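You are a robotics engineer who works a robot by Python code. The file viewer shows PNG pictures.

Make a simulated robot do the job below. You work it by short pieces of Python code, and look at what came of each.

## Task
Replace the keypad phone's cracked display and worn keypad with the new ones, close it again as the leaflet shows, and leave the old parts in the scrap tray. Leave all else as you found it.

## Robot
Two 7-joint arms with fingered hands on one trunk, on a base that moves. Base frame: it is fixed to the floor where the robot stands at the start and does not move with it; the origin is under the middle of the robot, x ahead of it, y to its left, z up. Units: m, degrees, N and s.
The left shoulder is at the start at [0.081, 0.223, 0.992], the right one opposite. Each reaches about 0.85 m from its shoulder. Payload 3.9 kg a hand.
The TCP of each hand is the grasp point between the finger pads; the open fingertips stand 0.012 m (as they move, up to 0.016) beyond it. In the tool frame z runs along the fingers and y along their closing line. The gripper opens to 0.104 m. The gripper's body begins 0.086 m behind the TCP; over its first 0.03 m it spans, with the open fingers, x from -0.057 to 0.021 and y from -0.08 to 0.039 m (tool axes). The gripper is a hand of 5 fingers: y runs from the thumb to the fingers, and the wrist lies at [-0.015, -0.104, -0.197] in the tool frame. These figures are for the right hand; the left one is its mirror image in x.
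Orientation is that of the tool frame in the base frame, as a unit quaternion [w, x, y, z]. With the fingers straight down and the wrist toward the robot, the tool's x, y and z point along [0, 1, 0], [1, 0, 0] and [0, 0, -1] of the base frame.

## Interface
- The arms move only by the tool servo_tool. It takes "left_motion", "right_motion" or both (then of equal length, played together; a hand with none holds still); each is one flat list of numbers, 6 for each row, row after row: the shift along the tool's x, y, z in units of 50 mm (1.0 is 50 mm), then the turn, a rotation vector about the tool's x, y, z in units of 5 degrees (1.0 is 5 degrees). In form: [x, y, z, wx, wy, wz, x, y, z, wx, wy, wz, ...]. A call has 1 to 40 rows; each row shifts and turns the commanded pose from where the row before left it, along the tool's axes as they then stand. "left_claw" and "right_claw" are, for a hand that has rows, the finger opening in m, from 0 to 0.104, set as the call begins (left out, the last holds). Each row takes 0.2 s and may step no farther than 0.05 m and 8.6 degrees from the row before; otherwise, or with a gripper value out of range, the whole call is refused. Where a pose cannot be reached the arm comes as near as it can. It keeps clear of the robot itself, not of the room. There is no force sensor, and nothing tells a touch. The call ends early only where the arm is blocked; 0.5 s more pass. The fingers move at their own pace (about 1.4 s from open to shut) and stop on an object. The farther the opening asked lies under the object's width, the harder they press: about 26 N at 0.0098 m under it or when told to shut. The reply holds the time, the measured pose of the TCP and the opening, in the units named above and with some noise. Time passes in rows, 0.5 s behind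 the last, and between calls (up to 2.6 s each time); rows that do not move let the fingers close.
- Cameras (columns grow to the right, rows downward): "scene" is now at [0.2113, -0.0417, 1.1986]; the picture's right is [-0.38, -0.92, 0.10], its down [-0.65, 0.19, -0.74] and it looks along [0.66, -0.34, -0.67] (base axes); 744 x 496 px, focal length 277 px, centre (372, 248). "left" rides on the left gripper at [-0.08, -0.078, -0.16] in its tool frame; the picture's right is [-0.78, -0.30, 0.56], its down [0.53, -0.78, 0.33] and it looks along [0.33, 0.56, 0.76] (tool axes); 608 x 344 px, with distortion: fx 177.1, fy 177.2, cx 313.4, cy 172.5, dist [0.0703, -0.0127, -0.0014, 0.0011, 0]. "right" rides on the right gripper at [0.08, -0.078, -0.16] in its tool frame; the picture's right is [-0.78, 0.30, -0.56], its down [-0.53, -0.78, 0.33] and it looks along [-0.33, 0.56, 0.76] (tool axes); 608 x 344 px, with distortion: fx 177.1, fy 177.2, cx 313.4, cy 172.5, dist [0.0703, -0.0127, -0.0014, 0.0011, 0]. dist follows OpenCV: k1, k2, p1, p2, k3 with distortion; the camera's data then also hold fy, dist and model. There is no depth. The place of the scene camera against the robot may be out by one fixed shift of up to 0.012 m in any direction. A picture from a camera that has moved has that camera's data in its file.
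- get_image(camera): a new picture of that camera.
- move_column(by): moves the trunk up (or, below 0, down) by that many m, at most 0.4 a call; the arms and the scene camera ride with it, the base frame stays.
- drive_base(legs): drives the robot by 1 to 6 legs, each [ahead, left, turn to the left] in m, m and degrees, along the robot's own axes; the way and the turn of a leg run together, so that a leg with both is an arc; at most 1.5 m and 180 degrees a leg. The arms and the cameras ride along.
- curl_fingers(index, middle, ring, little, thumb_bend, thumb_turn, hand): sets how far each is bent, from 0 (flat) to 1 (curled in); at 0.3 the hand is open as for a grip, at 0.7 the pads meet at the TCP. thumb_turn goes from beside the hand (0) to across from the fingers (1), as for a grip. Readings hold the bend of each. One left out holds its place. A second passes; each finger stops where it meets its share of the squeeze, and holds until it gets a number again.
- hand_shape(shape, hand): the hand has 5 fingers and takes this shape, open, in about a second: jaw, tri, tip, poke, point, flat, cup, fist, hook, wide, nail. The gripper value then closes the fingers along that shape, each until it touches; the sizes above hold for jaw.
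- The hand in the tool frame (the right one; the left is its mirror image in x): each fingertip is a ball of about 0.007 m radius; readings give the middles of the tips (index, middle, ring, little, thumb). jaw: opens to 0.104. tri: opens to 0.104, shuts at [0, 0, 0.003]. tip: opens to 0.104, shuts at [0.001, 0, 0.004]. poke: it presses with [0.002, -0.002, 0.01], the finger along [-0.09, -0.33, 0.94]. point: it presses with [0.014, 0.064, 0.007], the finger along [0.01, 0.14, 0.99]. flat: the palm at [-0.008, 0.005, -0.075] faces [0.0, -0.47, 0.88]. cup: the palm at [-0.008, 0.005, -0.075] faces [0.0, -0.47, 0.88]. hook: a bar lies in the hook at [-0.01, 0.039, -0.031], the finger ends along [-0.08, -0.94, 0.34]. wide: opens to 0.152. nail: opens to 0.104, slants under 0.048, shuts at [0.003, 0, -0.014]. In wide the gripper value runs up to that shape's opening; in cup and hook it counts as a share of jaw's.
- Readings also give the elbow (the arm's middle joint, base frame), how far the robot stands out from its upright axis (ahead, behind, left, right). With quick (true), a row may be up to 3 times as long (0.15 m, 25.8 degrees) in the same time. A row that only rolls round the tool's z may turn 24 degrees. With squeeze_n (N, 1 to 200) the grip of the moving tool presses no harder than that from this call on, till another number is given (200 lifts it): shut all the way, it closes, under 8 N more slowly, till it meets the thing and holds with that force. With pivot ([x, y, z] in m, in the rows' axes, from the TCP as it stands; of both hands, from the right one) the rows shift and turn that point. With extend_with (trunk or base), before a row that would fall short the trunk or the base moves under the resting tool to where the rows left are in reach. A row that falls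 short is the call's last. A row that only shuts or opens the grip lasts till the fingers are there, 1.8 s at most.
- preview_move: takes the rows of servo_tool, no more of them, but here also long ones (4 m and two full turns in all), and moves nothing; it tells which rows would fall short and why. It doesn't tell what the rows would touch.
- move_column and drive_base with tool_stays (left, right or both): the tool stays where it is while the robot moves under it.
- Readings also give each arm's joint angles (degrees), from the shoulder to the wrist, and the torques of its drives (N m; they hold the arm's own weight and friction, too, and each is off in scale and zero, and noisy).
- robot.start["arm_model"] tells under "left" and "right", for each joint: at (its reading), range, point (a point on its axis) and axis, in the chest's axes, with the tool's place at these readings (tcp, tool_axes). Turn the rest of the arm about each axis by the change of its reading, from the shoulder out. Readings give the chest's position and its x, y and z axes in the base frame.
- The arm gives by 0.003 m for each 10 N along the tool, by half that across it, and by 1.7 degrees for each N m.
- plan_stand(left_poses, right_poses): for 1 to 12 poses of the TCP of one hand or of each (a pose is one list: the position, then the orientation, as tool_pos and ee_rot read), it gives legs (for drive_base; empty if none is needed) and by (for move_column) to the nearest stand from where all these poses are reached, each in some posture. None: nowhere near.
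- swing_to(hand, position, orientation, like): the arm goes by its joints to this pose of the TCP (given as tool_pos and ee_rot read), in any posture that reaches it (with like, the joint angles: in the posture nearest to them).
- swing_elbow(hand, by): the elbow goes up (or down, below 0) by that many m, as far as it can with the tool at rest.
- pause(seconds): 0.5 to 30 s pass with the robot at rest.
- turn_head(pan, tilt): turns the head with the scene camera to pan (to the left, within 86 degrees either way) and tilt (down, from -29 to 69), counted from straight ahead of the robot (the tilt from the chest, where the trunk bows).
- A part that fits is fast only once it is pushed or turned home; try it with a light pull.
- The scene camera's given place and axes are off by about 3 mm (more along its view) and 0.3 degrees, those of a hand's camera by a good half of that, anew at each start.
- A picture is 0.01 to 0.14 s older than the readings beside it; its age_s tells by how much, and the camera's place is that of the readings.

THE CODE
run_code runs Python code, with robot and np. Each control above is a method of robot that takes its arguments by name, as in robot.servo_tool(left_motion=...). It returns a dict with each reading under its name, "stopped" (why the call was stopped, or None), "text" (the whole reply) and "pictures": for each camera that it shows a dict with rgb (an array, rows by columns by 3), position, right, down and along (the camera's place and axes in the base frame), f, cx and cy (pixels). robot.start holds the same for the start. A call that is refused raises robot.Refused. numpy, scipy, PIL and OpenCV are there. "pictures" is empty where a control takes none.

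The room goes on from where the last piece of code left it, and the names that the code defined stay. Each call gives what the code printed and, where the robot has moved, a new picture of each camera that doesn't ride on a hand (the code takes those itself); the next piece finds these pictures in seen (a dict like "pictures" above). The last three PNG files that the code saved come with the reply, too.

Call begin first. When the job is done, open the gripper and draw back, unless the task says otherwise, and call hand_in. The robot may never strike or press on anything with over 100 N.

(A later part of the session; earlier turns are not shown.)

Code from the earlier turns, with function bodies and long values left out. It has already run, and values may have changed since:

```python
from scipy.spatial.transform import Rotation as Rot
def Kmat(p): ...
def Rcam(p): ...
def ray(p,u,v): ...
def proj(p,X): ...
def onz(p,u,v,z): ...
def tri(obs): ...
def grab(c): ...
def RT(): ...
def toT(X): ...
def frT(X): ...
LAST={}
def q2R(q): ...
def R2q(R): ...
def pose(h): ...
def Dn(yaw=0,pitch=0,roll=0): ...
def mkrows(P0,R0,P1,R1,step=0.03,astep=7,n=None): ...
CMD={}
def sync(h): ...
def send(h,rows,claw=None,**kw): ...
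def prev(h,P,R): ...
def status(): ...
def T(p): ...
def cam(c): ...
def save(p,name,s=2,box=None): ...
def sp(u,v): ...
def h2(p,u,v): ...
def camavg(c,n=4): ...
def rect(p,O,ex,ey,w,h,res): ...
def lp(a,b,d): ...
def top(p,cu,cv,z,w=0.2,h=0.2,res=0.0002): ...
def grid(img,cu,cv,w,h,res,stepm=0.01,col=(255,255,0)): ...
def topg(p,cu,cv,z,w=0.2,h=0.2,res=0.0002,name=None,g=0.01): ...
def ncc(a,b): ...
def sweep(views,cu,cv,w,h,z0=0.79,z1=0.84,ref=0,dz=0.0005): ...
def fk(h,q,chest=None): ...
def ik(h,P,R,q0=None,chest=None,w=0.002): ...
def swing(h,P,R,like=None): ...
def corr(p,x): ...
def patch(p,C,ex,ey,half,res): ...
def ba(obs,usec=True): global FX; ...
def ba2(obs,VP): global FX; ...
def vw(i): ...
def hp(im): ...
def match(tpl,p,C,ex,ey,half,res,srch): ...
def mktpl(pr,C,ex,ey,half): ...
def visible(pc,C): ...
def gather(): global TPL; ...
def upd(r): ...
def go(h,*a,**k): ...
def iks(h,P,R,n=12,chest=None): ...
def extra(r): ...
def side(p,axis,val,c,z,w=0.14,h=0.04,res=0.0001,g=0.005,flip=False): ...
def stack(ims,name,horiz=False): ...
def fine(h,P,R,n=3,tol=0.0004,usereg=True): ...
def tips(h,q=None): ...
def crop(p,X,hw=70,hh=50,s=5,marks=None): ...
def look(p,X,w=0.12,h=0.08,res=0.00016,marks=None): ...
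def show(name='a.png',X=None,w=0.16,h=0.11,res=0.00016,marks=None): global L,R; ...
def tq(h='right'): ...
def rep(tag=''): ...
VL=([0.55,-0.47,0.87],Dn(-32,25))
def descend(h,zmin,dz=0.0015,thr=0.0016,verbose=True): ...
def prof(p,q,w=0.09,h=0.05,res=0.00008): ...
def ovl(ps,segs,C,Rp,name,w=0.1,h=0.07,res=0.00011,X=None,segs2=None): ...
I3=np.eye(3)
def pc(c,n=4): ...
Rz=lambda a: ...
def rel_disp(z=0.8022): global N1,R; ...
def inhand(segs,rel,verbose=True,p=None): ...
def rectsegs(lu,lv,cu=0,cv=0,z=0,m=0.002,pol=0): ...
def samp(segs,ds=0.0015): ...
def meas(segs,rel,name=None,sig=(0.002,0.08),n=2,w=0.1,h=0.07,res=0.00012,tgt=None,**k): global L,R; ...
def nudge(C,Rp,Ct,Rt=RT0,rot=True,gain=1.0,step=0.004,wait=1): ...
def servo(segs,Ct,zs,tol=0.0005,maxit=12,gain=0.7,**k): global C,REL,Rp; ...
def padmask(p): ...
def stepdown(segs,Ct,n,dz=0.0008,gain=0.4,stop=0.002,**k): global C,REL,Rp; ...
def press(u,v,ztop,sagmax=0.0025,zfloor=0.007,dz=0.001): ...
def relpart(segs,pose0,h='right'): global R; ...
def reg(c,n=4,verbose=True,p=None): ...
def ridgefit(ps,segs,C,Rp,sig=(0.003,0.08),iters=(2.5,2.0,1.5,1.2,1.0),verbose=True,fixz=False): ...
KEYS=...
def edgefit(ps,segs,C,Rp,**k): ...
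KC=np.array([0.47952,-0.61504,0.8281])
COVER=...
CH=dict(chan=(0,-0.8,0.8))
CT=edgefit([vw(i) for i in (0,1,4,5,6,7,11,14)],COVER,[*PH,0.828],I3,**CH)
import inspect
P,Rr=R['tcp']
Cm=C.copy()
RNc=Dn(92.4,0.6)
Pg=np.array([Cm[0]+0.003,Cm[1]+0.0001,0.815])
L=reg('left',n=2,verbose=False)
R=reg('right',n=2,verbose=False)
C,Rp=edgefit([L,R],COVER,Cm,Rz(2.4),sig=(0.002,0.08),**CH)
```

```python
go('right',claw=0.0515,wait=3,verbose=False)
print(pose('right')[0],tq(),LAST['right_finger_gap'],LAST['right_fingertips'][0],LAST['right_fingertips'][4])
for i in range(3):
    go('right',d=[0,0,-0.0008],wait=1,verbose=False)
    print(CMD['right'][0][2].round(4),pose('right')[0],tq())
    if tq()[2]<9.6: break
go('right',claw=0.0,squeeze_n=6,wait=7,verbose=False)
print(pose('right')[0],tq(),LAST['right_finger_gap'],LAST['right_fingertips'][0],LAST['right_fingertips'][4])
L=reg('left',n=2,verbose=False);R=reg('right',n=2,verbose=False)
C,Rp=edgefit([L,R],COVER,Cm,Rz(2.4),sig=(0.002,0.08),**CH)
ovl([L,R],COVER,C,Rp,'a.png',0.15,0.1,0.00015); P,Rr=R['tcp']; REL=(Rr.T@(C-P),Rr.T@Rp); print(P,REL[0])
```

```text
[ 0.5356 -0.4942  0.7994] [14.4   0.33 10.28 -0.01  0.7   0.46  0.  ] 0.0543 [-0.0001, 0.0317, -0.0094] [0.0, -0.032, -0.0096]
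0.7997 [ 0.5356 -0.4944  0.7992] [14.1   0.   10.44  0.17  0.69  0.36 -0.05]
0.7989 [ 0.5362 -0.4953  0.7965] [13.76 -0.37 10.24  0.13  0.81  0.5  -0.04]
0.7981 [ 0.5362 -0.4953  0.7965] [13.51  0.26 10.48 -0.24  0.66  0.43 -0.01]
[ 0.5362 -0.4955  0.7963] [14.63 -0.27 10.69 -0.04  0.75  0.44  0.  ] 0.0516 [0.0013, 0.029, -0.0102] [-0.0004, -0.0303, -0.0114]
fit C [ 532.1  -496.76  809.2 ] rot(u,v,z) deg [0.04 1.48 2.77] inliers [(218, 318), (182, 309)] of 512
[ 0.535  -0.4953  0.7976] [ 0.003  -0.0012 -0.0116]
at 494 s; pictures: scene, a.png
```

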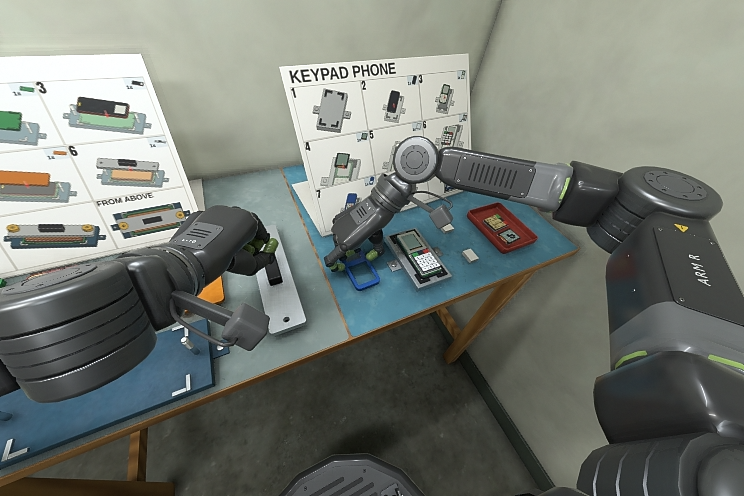

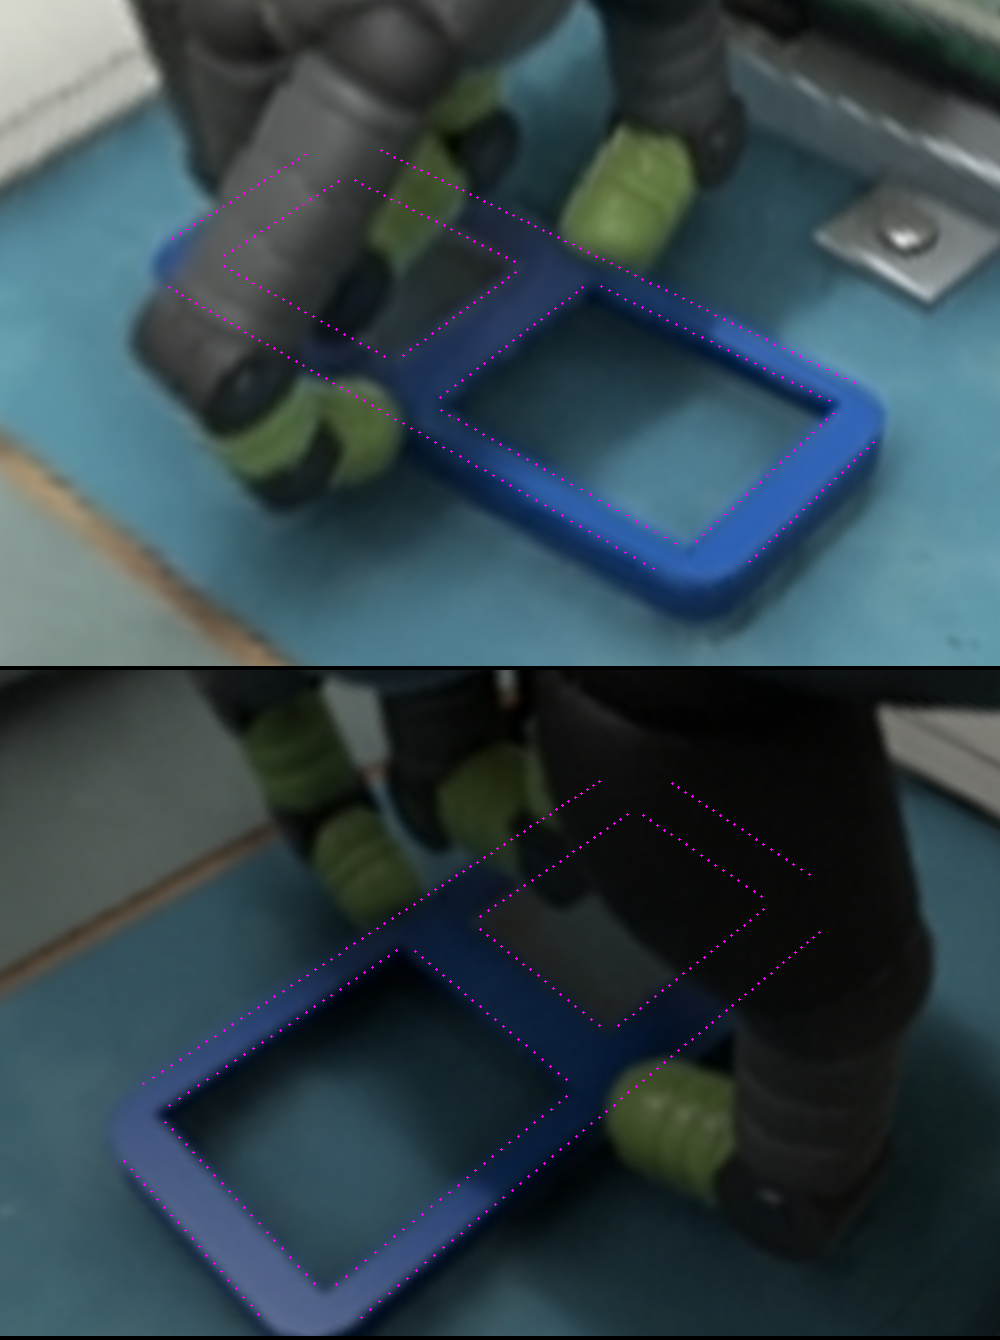

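```python
for i in range(2):
    go('right',d=[0,0,0.003],step=0.0015,wait=1,verbose=False)
    C,Rp,REL=meas(COVER,REL,'a.png',w=0.15,h=0.1,res=0.00015,**CH)
    print(R['tcp'][0],REL[0],LAST['right_finger_gap'],LAST['right_fingertips'][0],LAST['right_fingertips'][4])
```

```text
fit C [ 531.11 -496.65  812.02] rot(u,v,z) deg [-0.01  1.87  2.99] inliers [(210, 305), (199, 285)] of 512
[ 0.534  -0.4952  0.7999] [ 0.003  -0.0011 -0.0121] 0.0514 [0.0013, 0.0292, -0.0121] [-0.0004, -0.0303, -0.0114]
fit C [ 531.4  -495.94  814.83] rot(u,v,z) deg [0.45 2.16 3.38] inliers [(190, 316), (192, 288)] of 512
[ 0.5344 -0.4947  0.8028] [ 0.0031 -0.001  -0.012 ] 0.0514 [0.0013, 0.0292, -0.0121] [-0.0004, -0.0303, -0.0114]
at 496 s; pictures: scene, a.png
```

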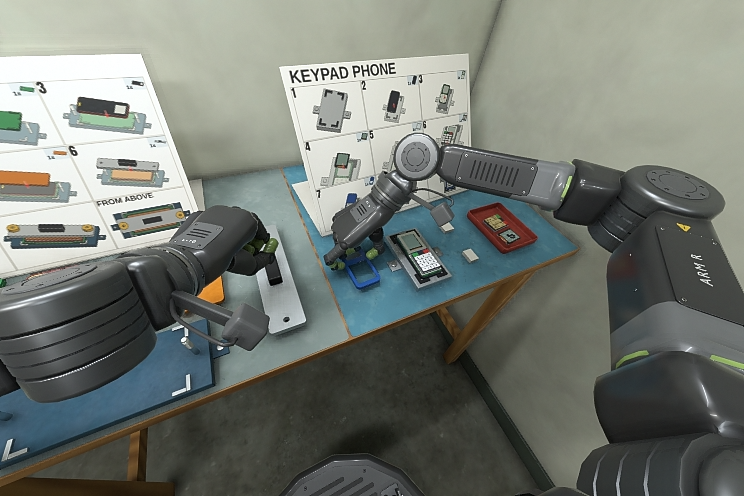

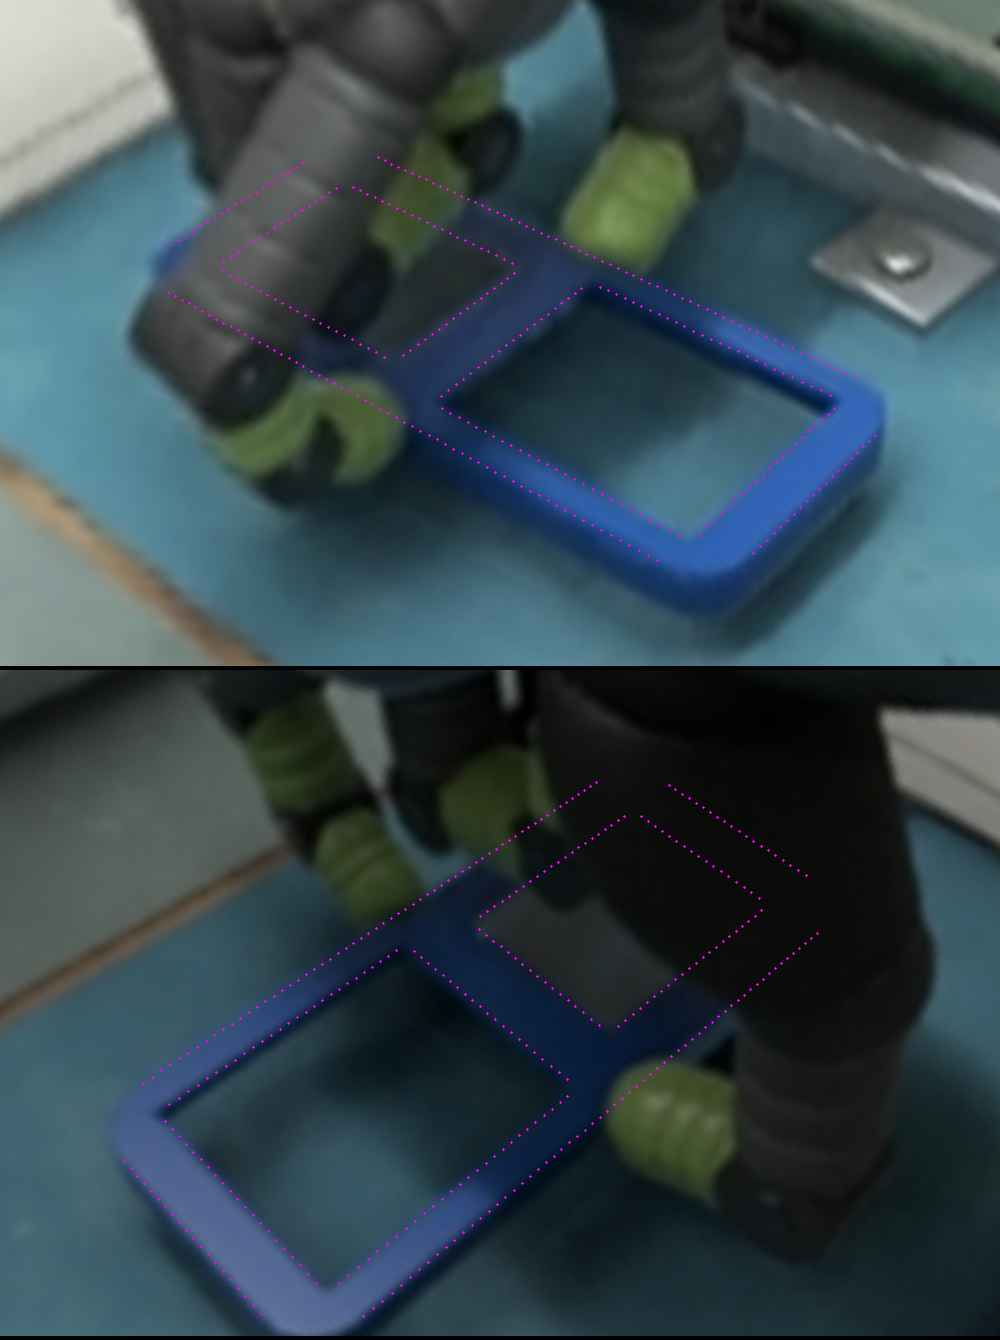

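```python
go('right',d=[0,0,0.034],step=0.005,wait=1,verbose=False)
C,Rp,REL=meas(COVER,REL,None,**CH)
print(REL[0],LAST['right_finger_gap'])
tilt=np.degrees(Rot.from_matrix(Rp).as_rotvec())
assert abs(tilt[1])<5 and abs(tilt[0])<3 and C[2]>0.846
Ct,Rt=CT
nudge(C,Rp,[Ct[0],Ct[1],0.848],Rt=Rt,step=0.008,wait=2)
C,Rp,REL=meas(COVER,REL,'a.png',w=0.15,h=0.1,res=0.00015,**CH)
print(REL[0],LAST['right_finger_gap'],VL)
```

```text
fit C [ 531.83 -496.3   848.99] rot(u,v,z) deg [-0.04  2.87  2.76] inliers [(153, 253), (196, 299)] of 512
[ 0.0034 -0.0011 -0.0115] 0.0514
fit C [ 504.92 -615.25  847.93] rot(u,v,z) deg [-0.08  0.01 -0.86] inliers [(197, 305), (192, 294)] of 512
[ 0.0036 -0.001  -0.0122] 0.0509 ([0.55, -0.47, 0.87], array([[ 0.5299,  0.7686,  0.3584],
       [ 0.848 , -0.4803, -0.224 ],
       [ 0.    ,  0.4226, -0.9063]]))
at 502 s; pictures: scene, a.png
```

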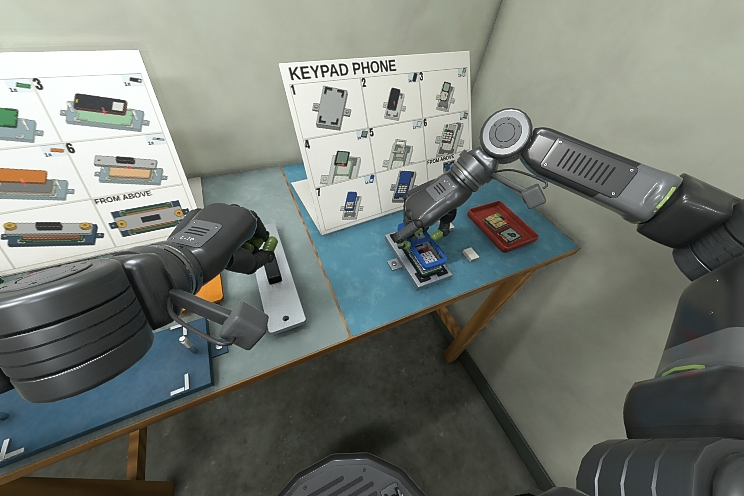

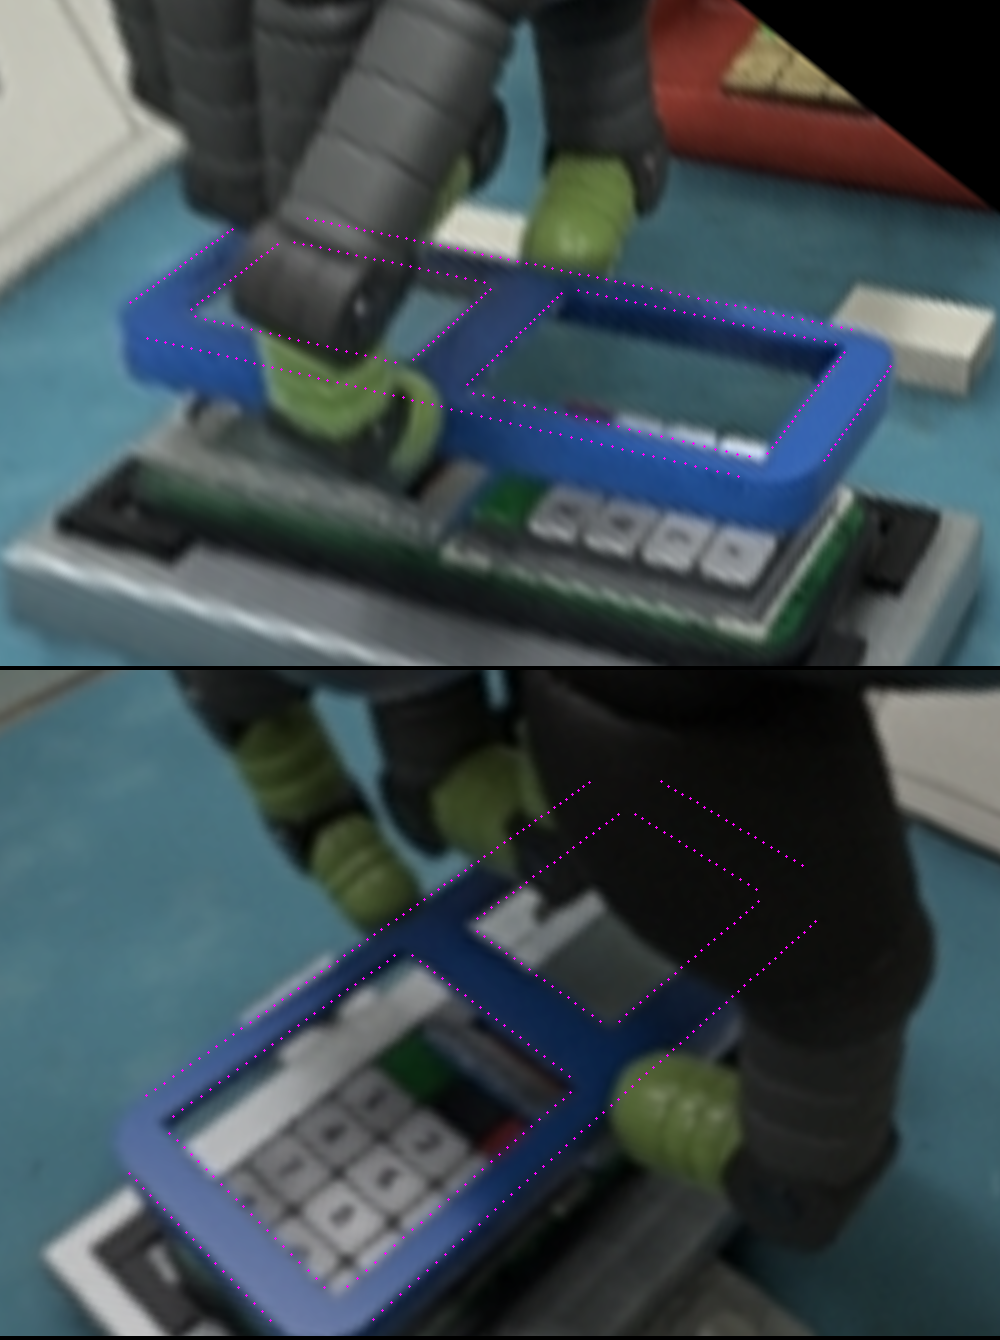

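```python
go('left',VL[0],VL[1],step=0.02,wait=2,verbose=False)
C,Rp,REL=meas(COVER,REL,None,**CH)
nudge(C,Rp,[Ct[0],Ct[1],0.841],Rt=Rt,step=0.003,wait=2)
C,Rp,REL=meas(COVER,REL,None,**CH)
nudge(C,Rp,[Ct[0],Ct[1],0.838],Rt=Rt,step=0.003,wait=2,gain=0.8)
C,Rp,REL=meas(COVER,REL,'a.png',w=0.15,h=0.1,res=0.00015,**CH)
print(REL[0],LAST['right_finger_gap'],(C-Ct)*1000,tq())
```

```text
fit C [ 505.78 -614.83  847.65] rot(u,v,z) deg [-0.3   0.3  -0.43] inliers [(191, 267), (213, 274)] of 512
fit C [ 505.5  -615.74  840.69] rot(u,v,z) deg [-0.3   0.3   0.13] inliers [(189, 266), (192, 288)] of 512
fit C [ 505.64 -615.38  838.61] rot(u,v,z) deg [0.9  0.37 0.32] inliers [(184, 280), (193, 299)] of 512
[ 0.0036 -0.0011 -0.0119] 0.0508 [ 0.1777 -0.2324 11.08  ] [10.79 -0.32 10.3   0.23  0.85  0.37 -0.01]
at 506 s; pictures: scene, a.png
```

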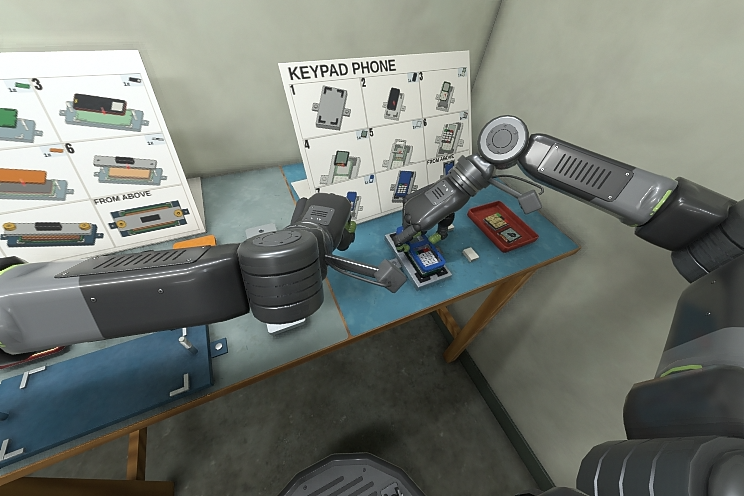

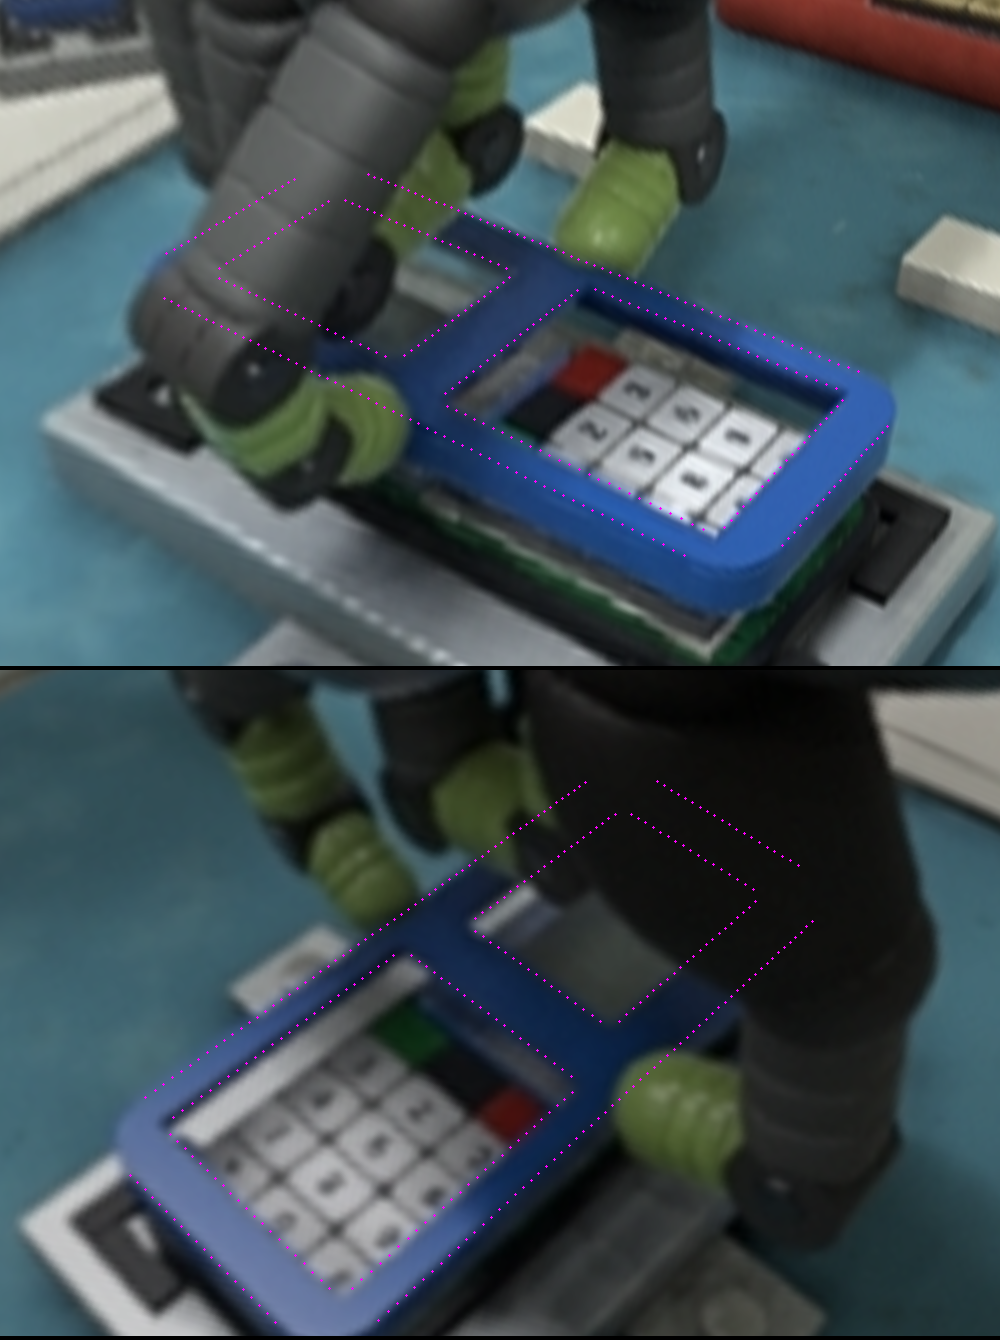

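```python
def avg(n=3):
    global C,Rp,REL
    Cs=[];Rs=[]
    for i in range(n):
        C,Rp,REL=meas(COVER,REL,None,verbose=False,**CH); Cs.append(C); Rs.append(Rot.from_matrix(Rp).as_rotvec())
    C=np.mean(Cs,0); Rp=Rot.from_rotvec(np.mean(Rs,0)).as_matrix()
    print('avg err mm',((C-Ct)*1000).round(2),'rot',np.degrees(np.mean(Rs,0)).round(2),'sd',np.degrees(np.std(Rs,0)).round(2))
avg()
nudge(C,Rp,[Ct[0],Ct[1],0.8365],Rt=Rt,step=0.002,wait=2,gain=0.8)
avg()
stepdown(COVER,Ct,3,dz=0.0009,gain=0.5,stop=0.0018,**CH)
C,Rp,REL=meas(COVER,REL,'a.png',w=0.15,h=0.1,res=0.00015,**CH)
```

```text
avg err mm [ 0.18 -0.27 11.09] rot [0.8  0.31 0.27] sd [0.03 0.04 0.03]
avg err mm [-0.39 -0.14  9.06] rot [ 0.35  0.74 -0.16] sd [0.06 0.03 0.04]
err mm [-0.05  0.14  8.74] rot [ 0.4  0.7 -0.2] sag -1.0 [10.63 10.12  0.76  0.44] tcp z 0.8244 0.0508
err mm [ 0.07 -0.42  8.17] rot [ 0.4  0.6 -0.1] sag -0.9 [10.5  10.    0.9   0.38] tcp z 0.8237 0.0508
err mm [ 0.43 -0.29  7.54] rot [ 0.5  0.7 -0.2] sag -0.5 [10.91 10.1   0.78  0.44] tcp z 0.8234 0.0508
fit C [ 505.89 -615.54  835.06] rot(u,v,z) deg [ 0.44  0.67 -0.36] inliers [(210, 293), (194, 297)] of 512
at 508 s; pictures: scene, a.png
```

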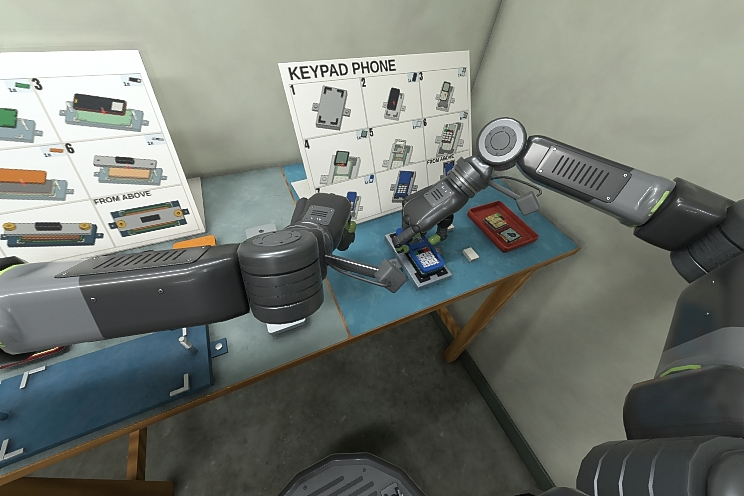

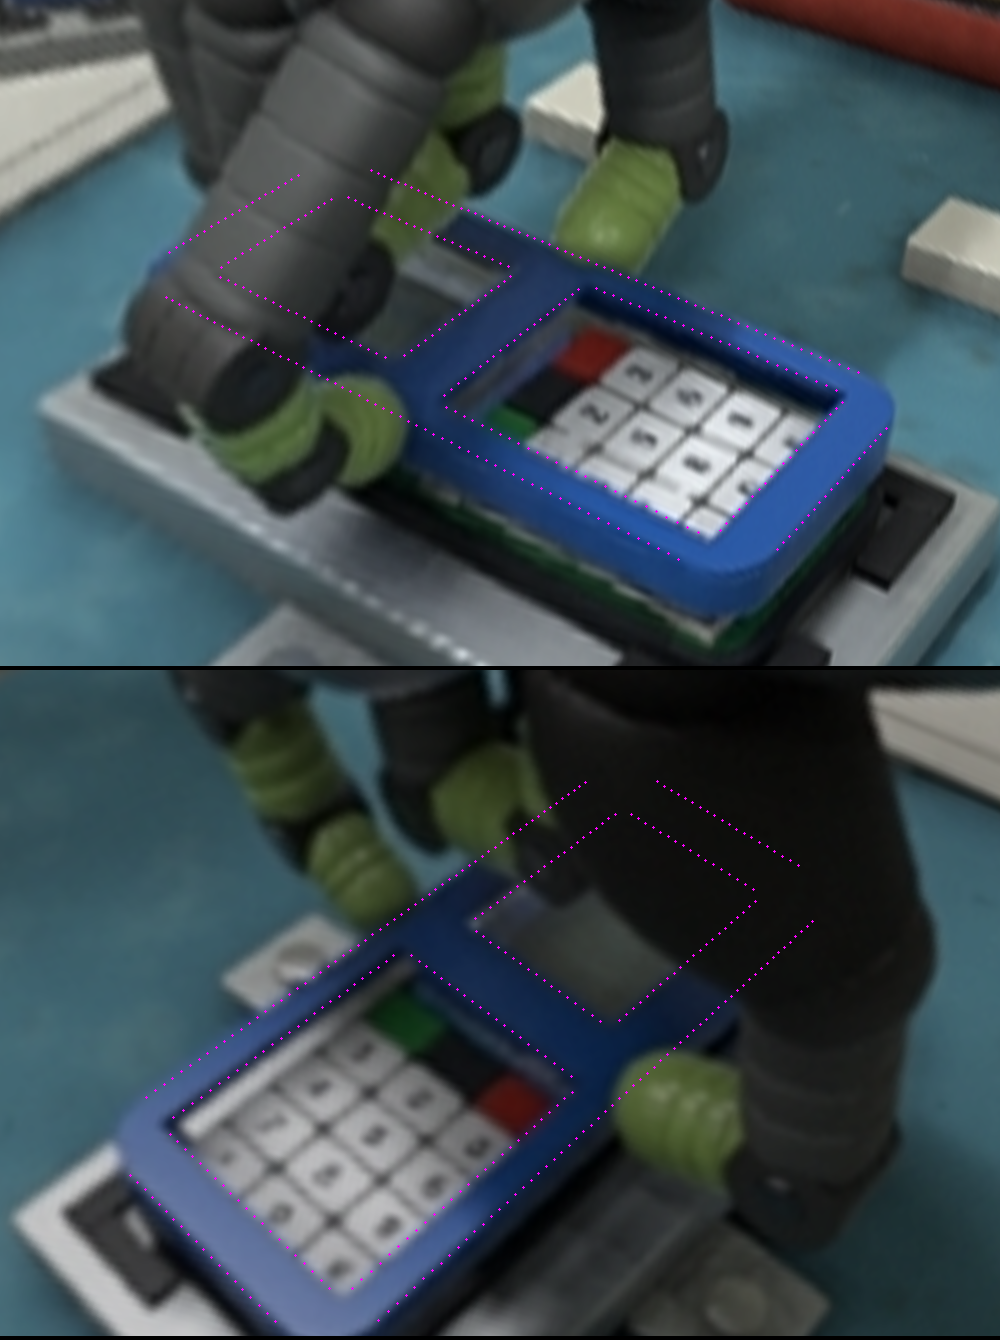

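```python
stepdown(COVER,Ct,7,dz=0.0008,gain=0.5,stop=0.0012,**CH)
C,Rp,REL=meas(COVER,REL,'a.png',w=0.15,h=0.1,res=0.00015,**CH); print(REL[0])
```

```text
err mm [0.01 0.1  5.62] rot [ 0.5  0.6 -0.3] sag -0.9 [10.61 10.14  0.78  0.42] tcp z 0.8213 0.0508
err mm [0.07 0.07 5.57] rot [ 0.6  0.6 -0.1] sag -0.2 [10.97 10.33  0.86  0.37] tcp z 0.8212 0.0508
err mm [ 0.06 -0.35  4.09] rot [ 0.5  0.6 -0.1] sag -1.4 [10.8  10.29  0.78  0.47] tcp z 0.8198 0.0508
err mm [ 0.14 -0.45  4.03] rot [ 0.5  0.4 -0.1] sag -0.7 [11.16 10.48  0.89  0.39] tcp z 0.8197 0.0508
err mm [-0.22  0.32  2.66] rot [ 0.5  0.2 -0.3] sag -2.0 [10.82 10.27  0.74  0.44] tcp z 0.8184 0.0508
err mm [-0.31  0.44  2.68] rot [ 0.6  0.2 -0.1] sag -1.3 [11.41 10.37  0.85  0.35] tcp z 0.8183 0.0508
err mm [-0.34  0.35  2.61] rot [ 0.5  0.3 -1.4] sag -0.8 [10.43 10.39  0.85  0.38] tcp z 0.8179 0.0504
fit C [ 505.12 -614.83  830.2 ] rot(u,v,z) deg [ 0.38  0.24 -1.4 ] inliers [(204, 269), (162, 280)] of 512
[ 0.0036 -0.0008 -0.0125]
at 511 s; pictures: scene, a.png
```

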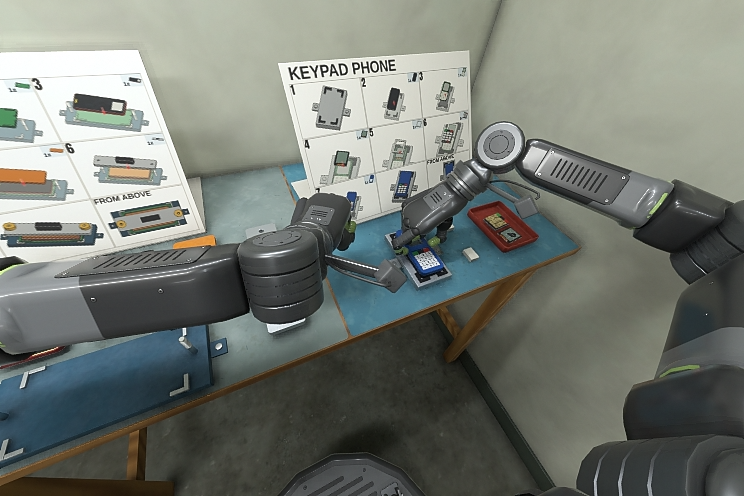

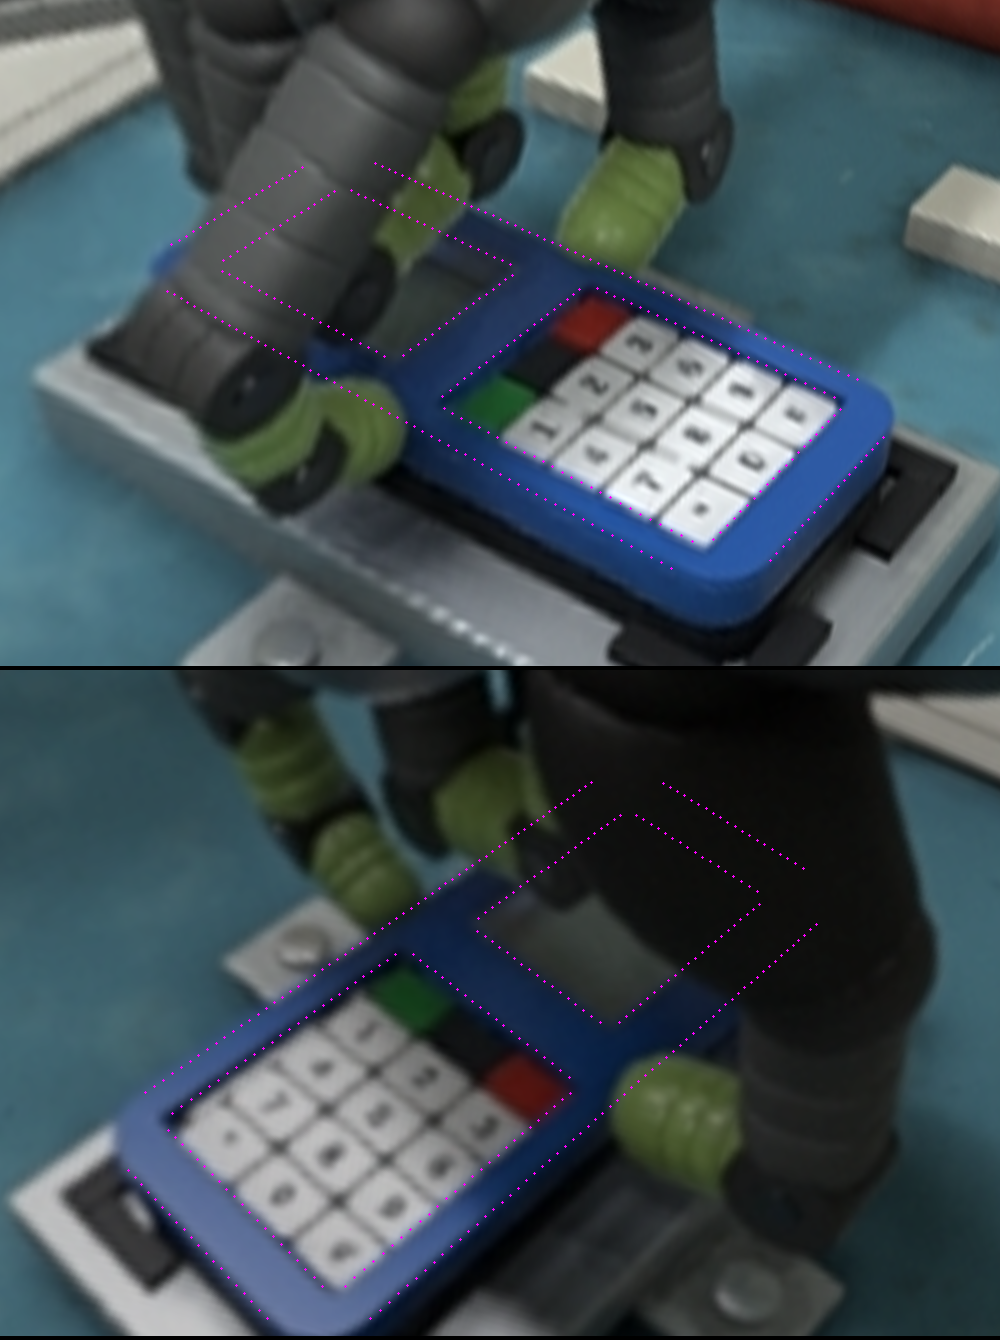

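```python
def rv(M): return np.degrees(Rot.from_matrix(M).as_rotvec()).round(2)
print('hand vs cmd (reading)',rv(pose('right')[1]@CMD['right'][1].T),' (camera)',rv(R['tcp'][1]@CMD['right'][1].T))
print('REL rot',rv(REL[1]@Dn(90,0)), REL[0])
print(LAST['right_fingertips'][0],LAST['right_fingertips'][4],tq())
avg()
```

```text
hand vs cmd (reading) [ 0.32 -0.27  0.12]  (camera) [ 0.39 -0.29 -0.02]
REL rot [ 0.46  2.48 -0.01] [ 0.0036 -0.0008 -0.0125]
[0.0013, 0.0292, -0.0121] [0.001, -0.03, -0.013] [10.43 -0.24 10.39 -0.14  0.85  0.38 -0.03]
avg err mm [-0.31  0.27  2.65] rot [ 0.46  0.24 -1.45] sd [0.04 0.15 0.13]
at 511 s; pictures: none, as the robot has not moved
```

```python
nudge(C,Rp,[Ct[0],Ct[1],C[2]+0.0002],Rt=Rt,step=0.002,wait=2,gain=0.8)
avg()
print(LAST['right_fingertips'][0],LAST['right_fingertips'][4],tq(),(pose('right')[0]-CMD['right'][0])*1000)
C,Rp,REL=meas(COVER,REL,'a.png',w=0.12,h=0.08,res=0.00012,**CH)
```

```text
avg err mm [-0.11  0.75  2.34] rot [-0.14  0.83 -0.72] sd [0.05 0.09 0.08]
[0.0013, 0.03, -0.012] [0.001, -0.03, -0.013] [11.23 -0.52 10.24  0.2   0.88  0.37  0.01] [-0.7937  1.5289 -0.9701]
fit C [ 505.47 -614.48  829.83] rot(u,v,z) deg [-0.13  0.85 -0.75] inliers [(201, 276), (181, 272)] of 512
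at 512 s; pictures: scene, a.png
```

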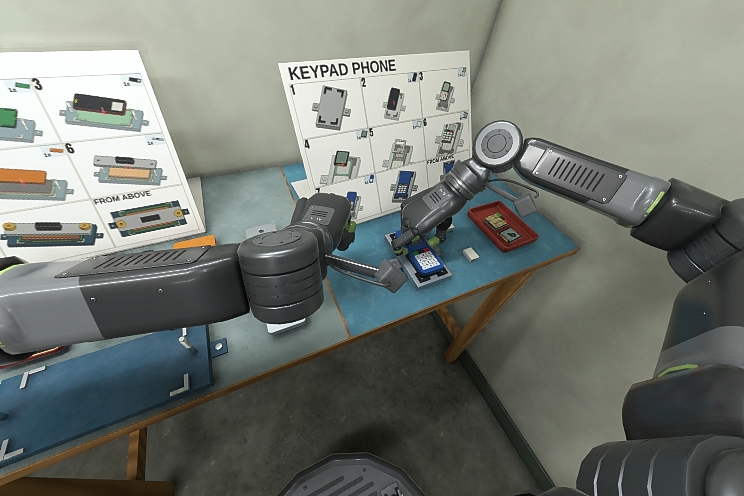

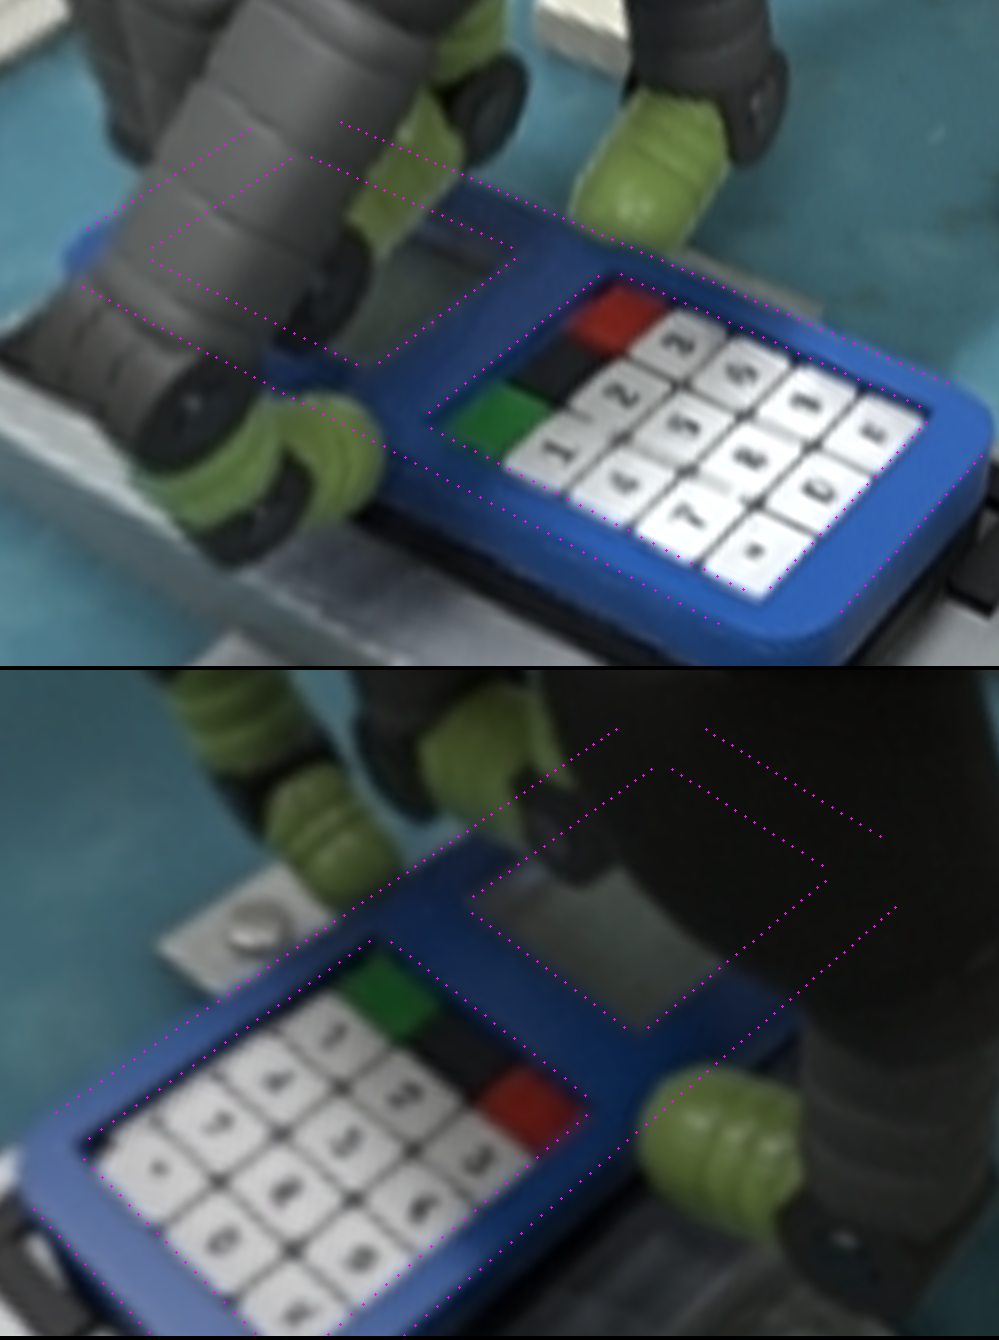

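```python
for i in range(3):
    Rg=Rz(np.degrees(Rot.from_matrix(Rt).as_rotvec()[2]-Rot.from_matrix(Rp).as_rotvec()[2])*0.8)@Rp
    nudge(C,Rp,[Ct[0],Ct[1],C[2]],Rt=Rg,step=0.002,wait=1,gain=0.6)
    avg(2); print(tq(),(pose('right')[0]-CMD['right'][0])*1000)
    if np.abs(C-Ct)[:2].max()<0.0003 and abs(rv(Rp)[2]+0.24)<0.3: break
```

```text
avg err mm [-0.01 -0.15  2.64] rot [-0.51  0.72  0.08] sd [0.01 0.05 0.  ]
[10.92 -1.07 10.47 -0.24  0.98  0.28 -0.03] [ 0.0232  0.955  -0.3701]
avg err mm [-0.48  0.32  2.61] rot [-0.31  0.93 -0.47] sd [0.05 0.06 0.03]
[11.9  -0.28 10.61  0.22  0.78  0.3  -0.01] [-0.984   0.5136 -0.4701]
avg err mm [ 0.98 -0.16  1.9 ] rot [0.37 0.84 1.13] sd [0.01 0.1  0.02]
[11.84 -0.63 10.78 -0.06  0.9   0.25 -0.01] [-0.2479  0.2997 -1.1701]
at 514 s; pictures: scene
```

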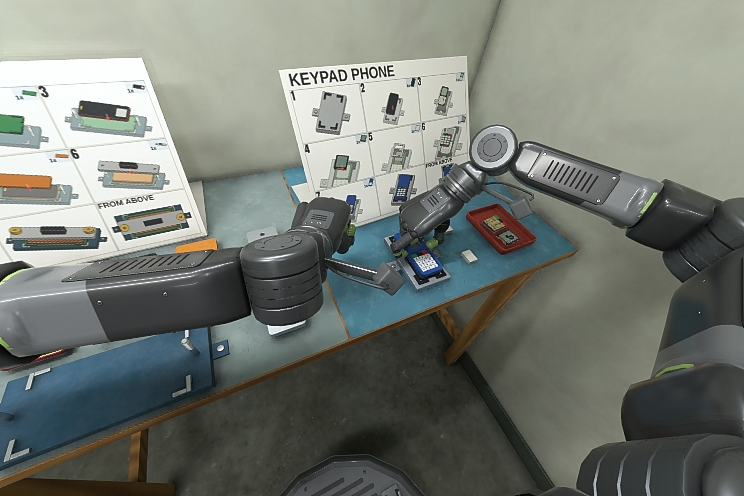

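```python
print(LAST['right_fingertips'][0],LAST['right_fingertips'][4],LAST['right_finger_gap'])
C,Rp,REL=meas(COVER,REL,'a.png',w=0.12,h=0.08,res=0.00012,**CH)
print('hand vs cmd (reading)',rv(pose('right')[1]@CMD['right'][1].T),'REL rot',rv(REL[1]@Dn(90,0)), REL[0])
print(KC)
Ck,Rk=edgefit([L,R],KEYS,KC[0],KC[1],sig=(0.001,0.03))
```

```text
[0.001, 0.0286, -0.0129] [-0.0011, -0.03, -0.013] 0.0498
fit C [ 506.41 -615.29  829.45] rot(u,v,z) deg [0.16 0.7  1.11] inliers [(204, 271), (169, 272)] of 512
hand vs cmd (reading) [ 0.18 -0.09 -0.15] REL rot [-0.04  2.68 -1.22] [ 0.0035 -0.0009 -0.0126]
[ 0.4795 -0.615   0.8281]
Traceback (most recent call last):
  File "code113", line 6, in <module>
    Ck,Rk=edgefit([L,R],KEYS,KC[0],KC[1],sig=(0.001,0.03))
          ~~~~~~~^^^^^^^^^^^^^^^^^^^^^^^^^^^^^^^^^^^^^^^^^
  File "code89", line 5, in edgefit
    C,Rp=_edgefit(ps,WHITE,C,Rp,sig=k.get('sig',(0.003,0.08)),iters=(3,2,1.5),verbose=False)
         ~~~~~~~~^^^^^^^^^^^^^^^^^^^^^^^^^^^^^^^^^^^^^^^^^^^^^^^^^^^^^^^^^^^^^^^^^^^^^^^^^^^
  File "code75", line 16, in edgefit
    X=C+M@Rp.T; uv=proj(p,X); t=proj(p,X+0.0005*Tn@Rp.T)-uv; t/=np.linalg.norm(t,axis=1,keepdims=True); nn=np.c_[-t[:,1],t[:,0]]
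        ~^~~~~
ValueError: matmul: Input operand 1 does not have enough dimensions (has 0, gufunc core with signature (n?,k),(k,m?)->(n?,m?) requires 1)
at 514 s; pictures: a.png
```

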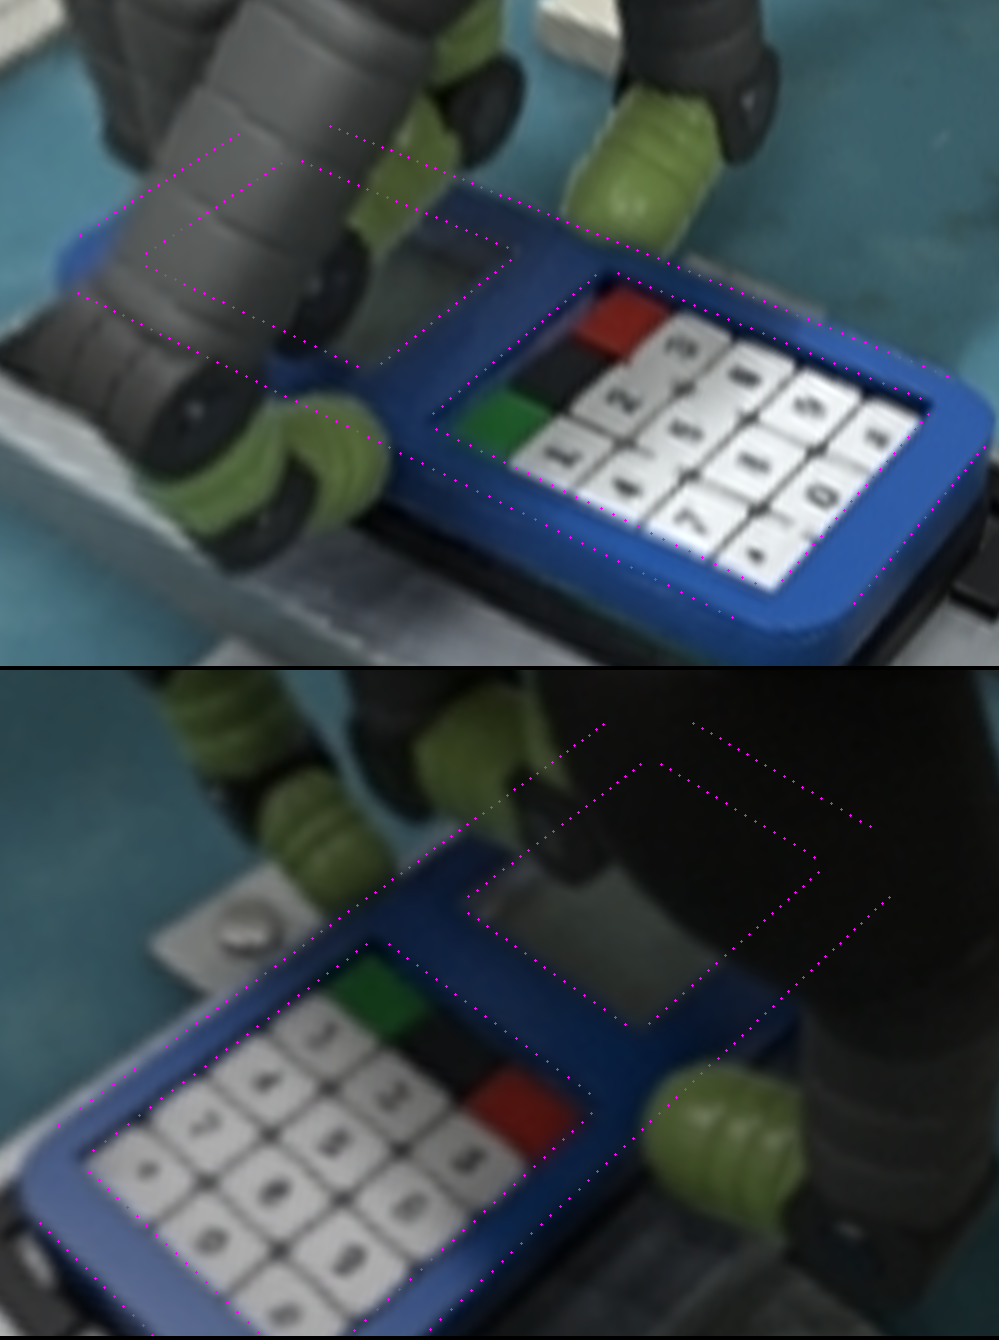

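```python
Ck,Rk=edgefit([L,R],KEYS,KC,I3,sig=(0.001,0.03))
Rg=Rz((-0.24-rv(Rp)[2])*0.8)@Rp
nudge(C,Rp,[Ct[0],Ct[1],C[2]+0.0002],Rt=Rg,step=0.002,wait=1,gain=0.6)
avg(2); print(tq(),(pose('right')[0]-CMD['right'][0])*1000,LAST['right_fingertips'][0],LAST['right_fingertips'][4])
if np.abs(C-Ct)[:2].max()<0.0005 and abs(rv(Rp)[2]+0.24)<0.6:
    stepdown(COVER,Ct,3,dz=0.0007,gain=0.4,stop=0.001,**CH)
C,Rp,REL=meas(COVER,REL,'a.png',w=0.12,h=0.08,res=0.00012,**CH)
```

```text
fit C [ 479.7  -615.25  828.17] rot(u,v,z) deg [0.69 0.81 0.1 ] inliers [(131, 147), (160, 160)] of 160
avg err mm [ 0.07 -0.06  2.92] rot [0.53 0.83 0.34] sd [0.02 0.03 0.01]
[10.75  0.16 10.24 -0.67  0.79  0.41 -0.02] [0.7981 1.7842 0.2099] [0.001, 0.0286, -0.0129] [-0.0011, -0.03, -0.013]
err mm [ 0.29 -0.79  2.15] rot [0.4 0.6 0.4] sag -0.9 [10.83 10.32  0.93  0.26] tcp z 0.8171 0.0498
err mm [-0.59 -0.39  1.09] rot [0.3 0.9 0. ] sag 0.4 [10.84 10.27  0.82  0.3 ] tcp z 0.8163 0.0498
err mm [-0.41 -0.11  0.05] rot [ 0.1  0.7 -0.4] sag -0.7 [10.84 10.06  0.78  0.4 ] tcp z 0.8156 0.0503
fit C [ 505.05 -615.32  827.57] rot(u,v,z) deg [ 0.1   0.72 -0.49] inliers [(209, 314), (160, 313)] of 512
at 516 s; pictures: scene, a.png
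```

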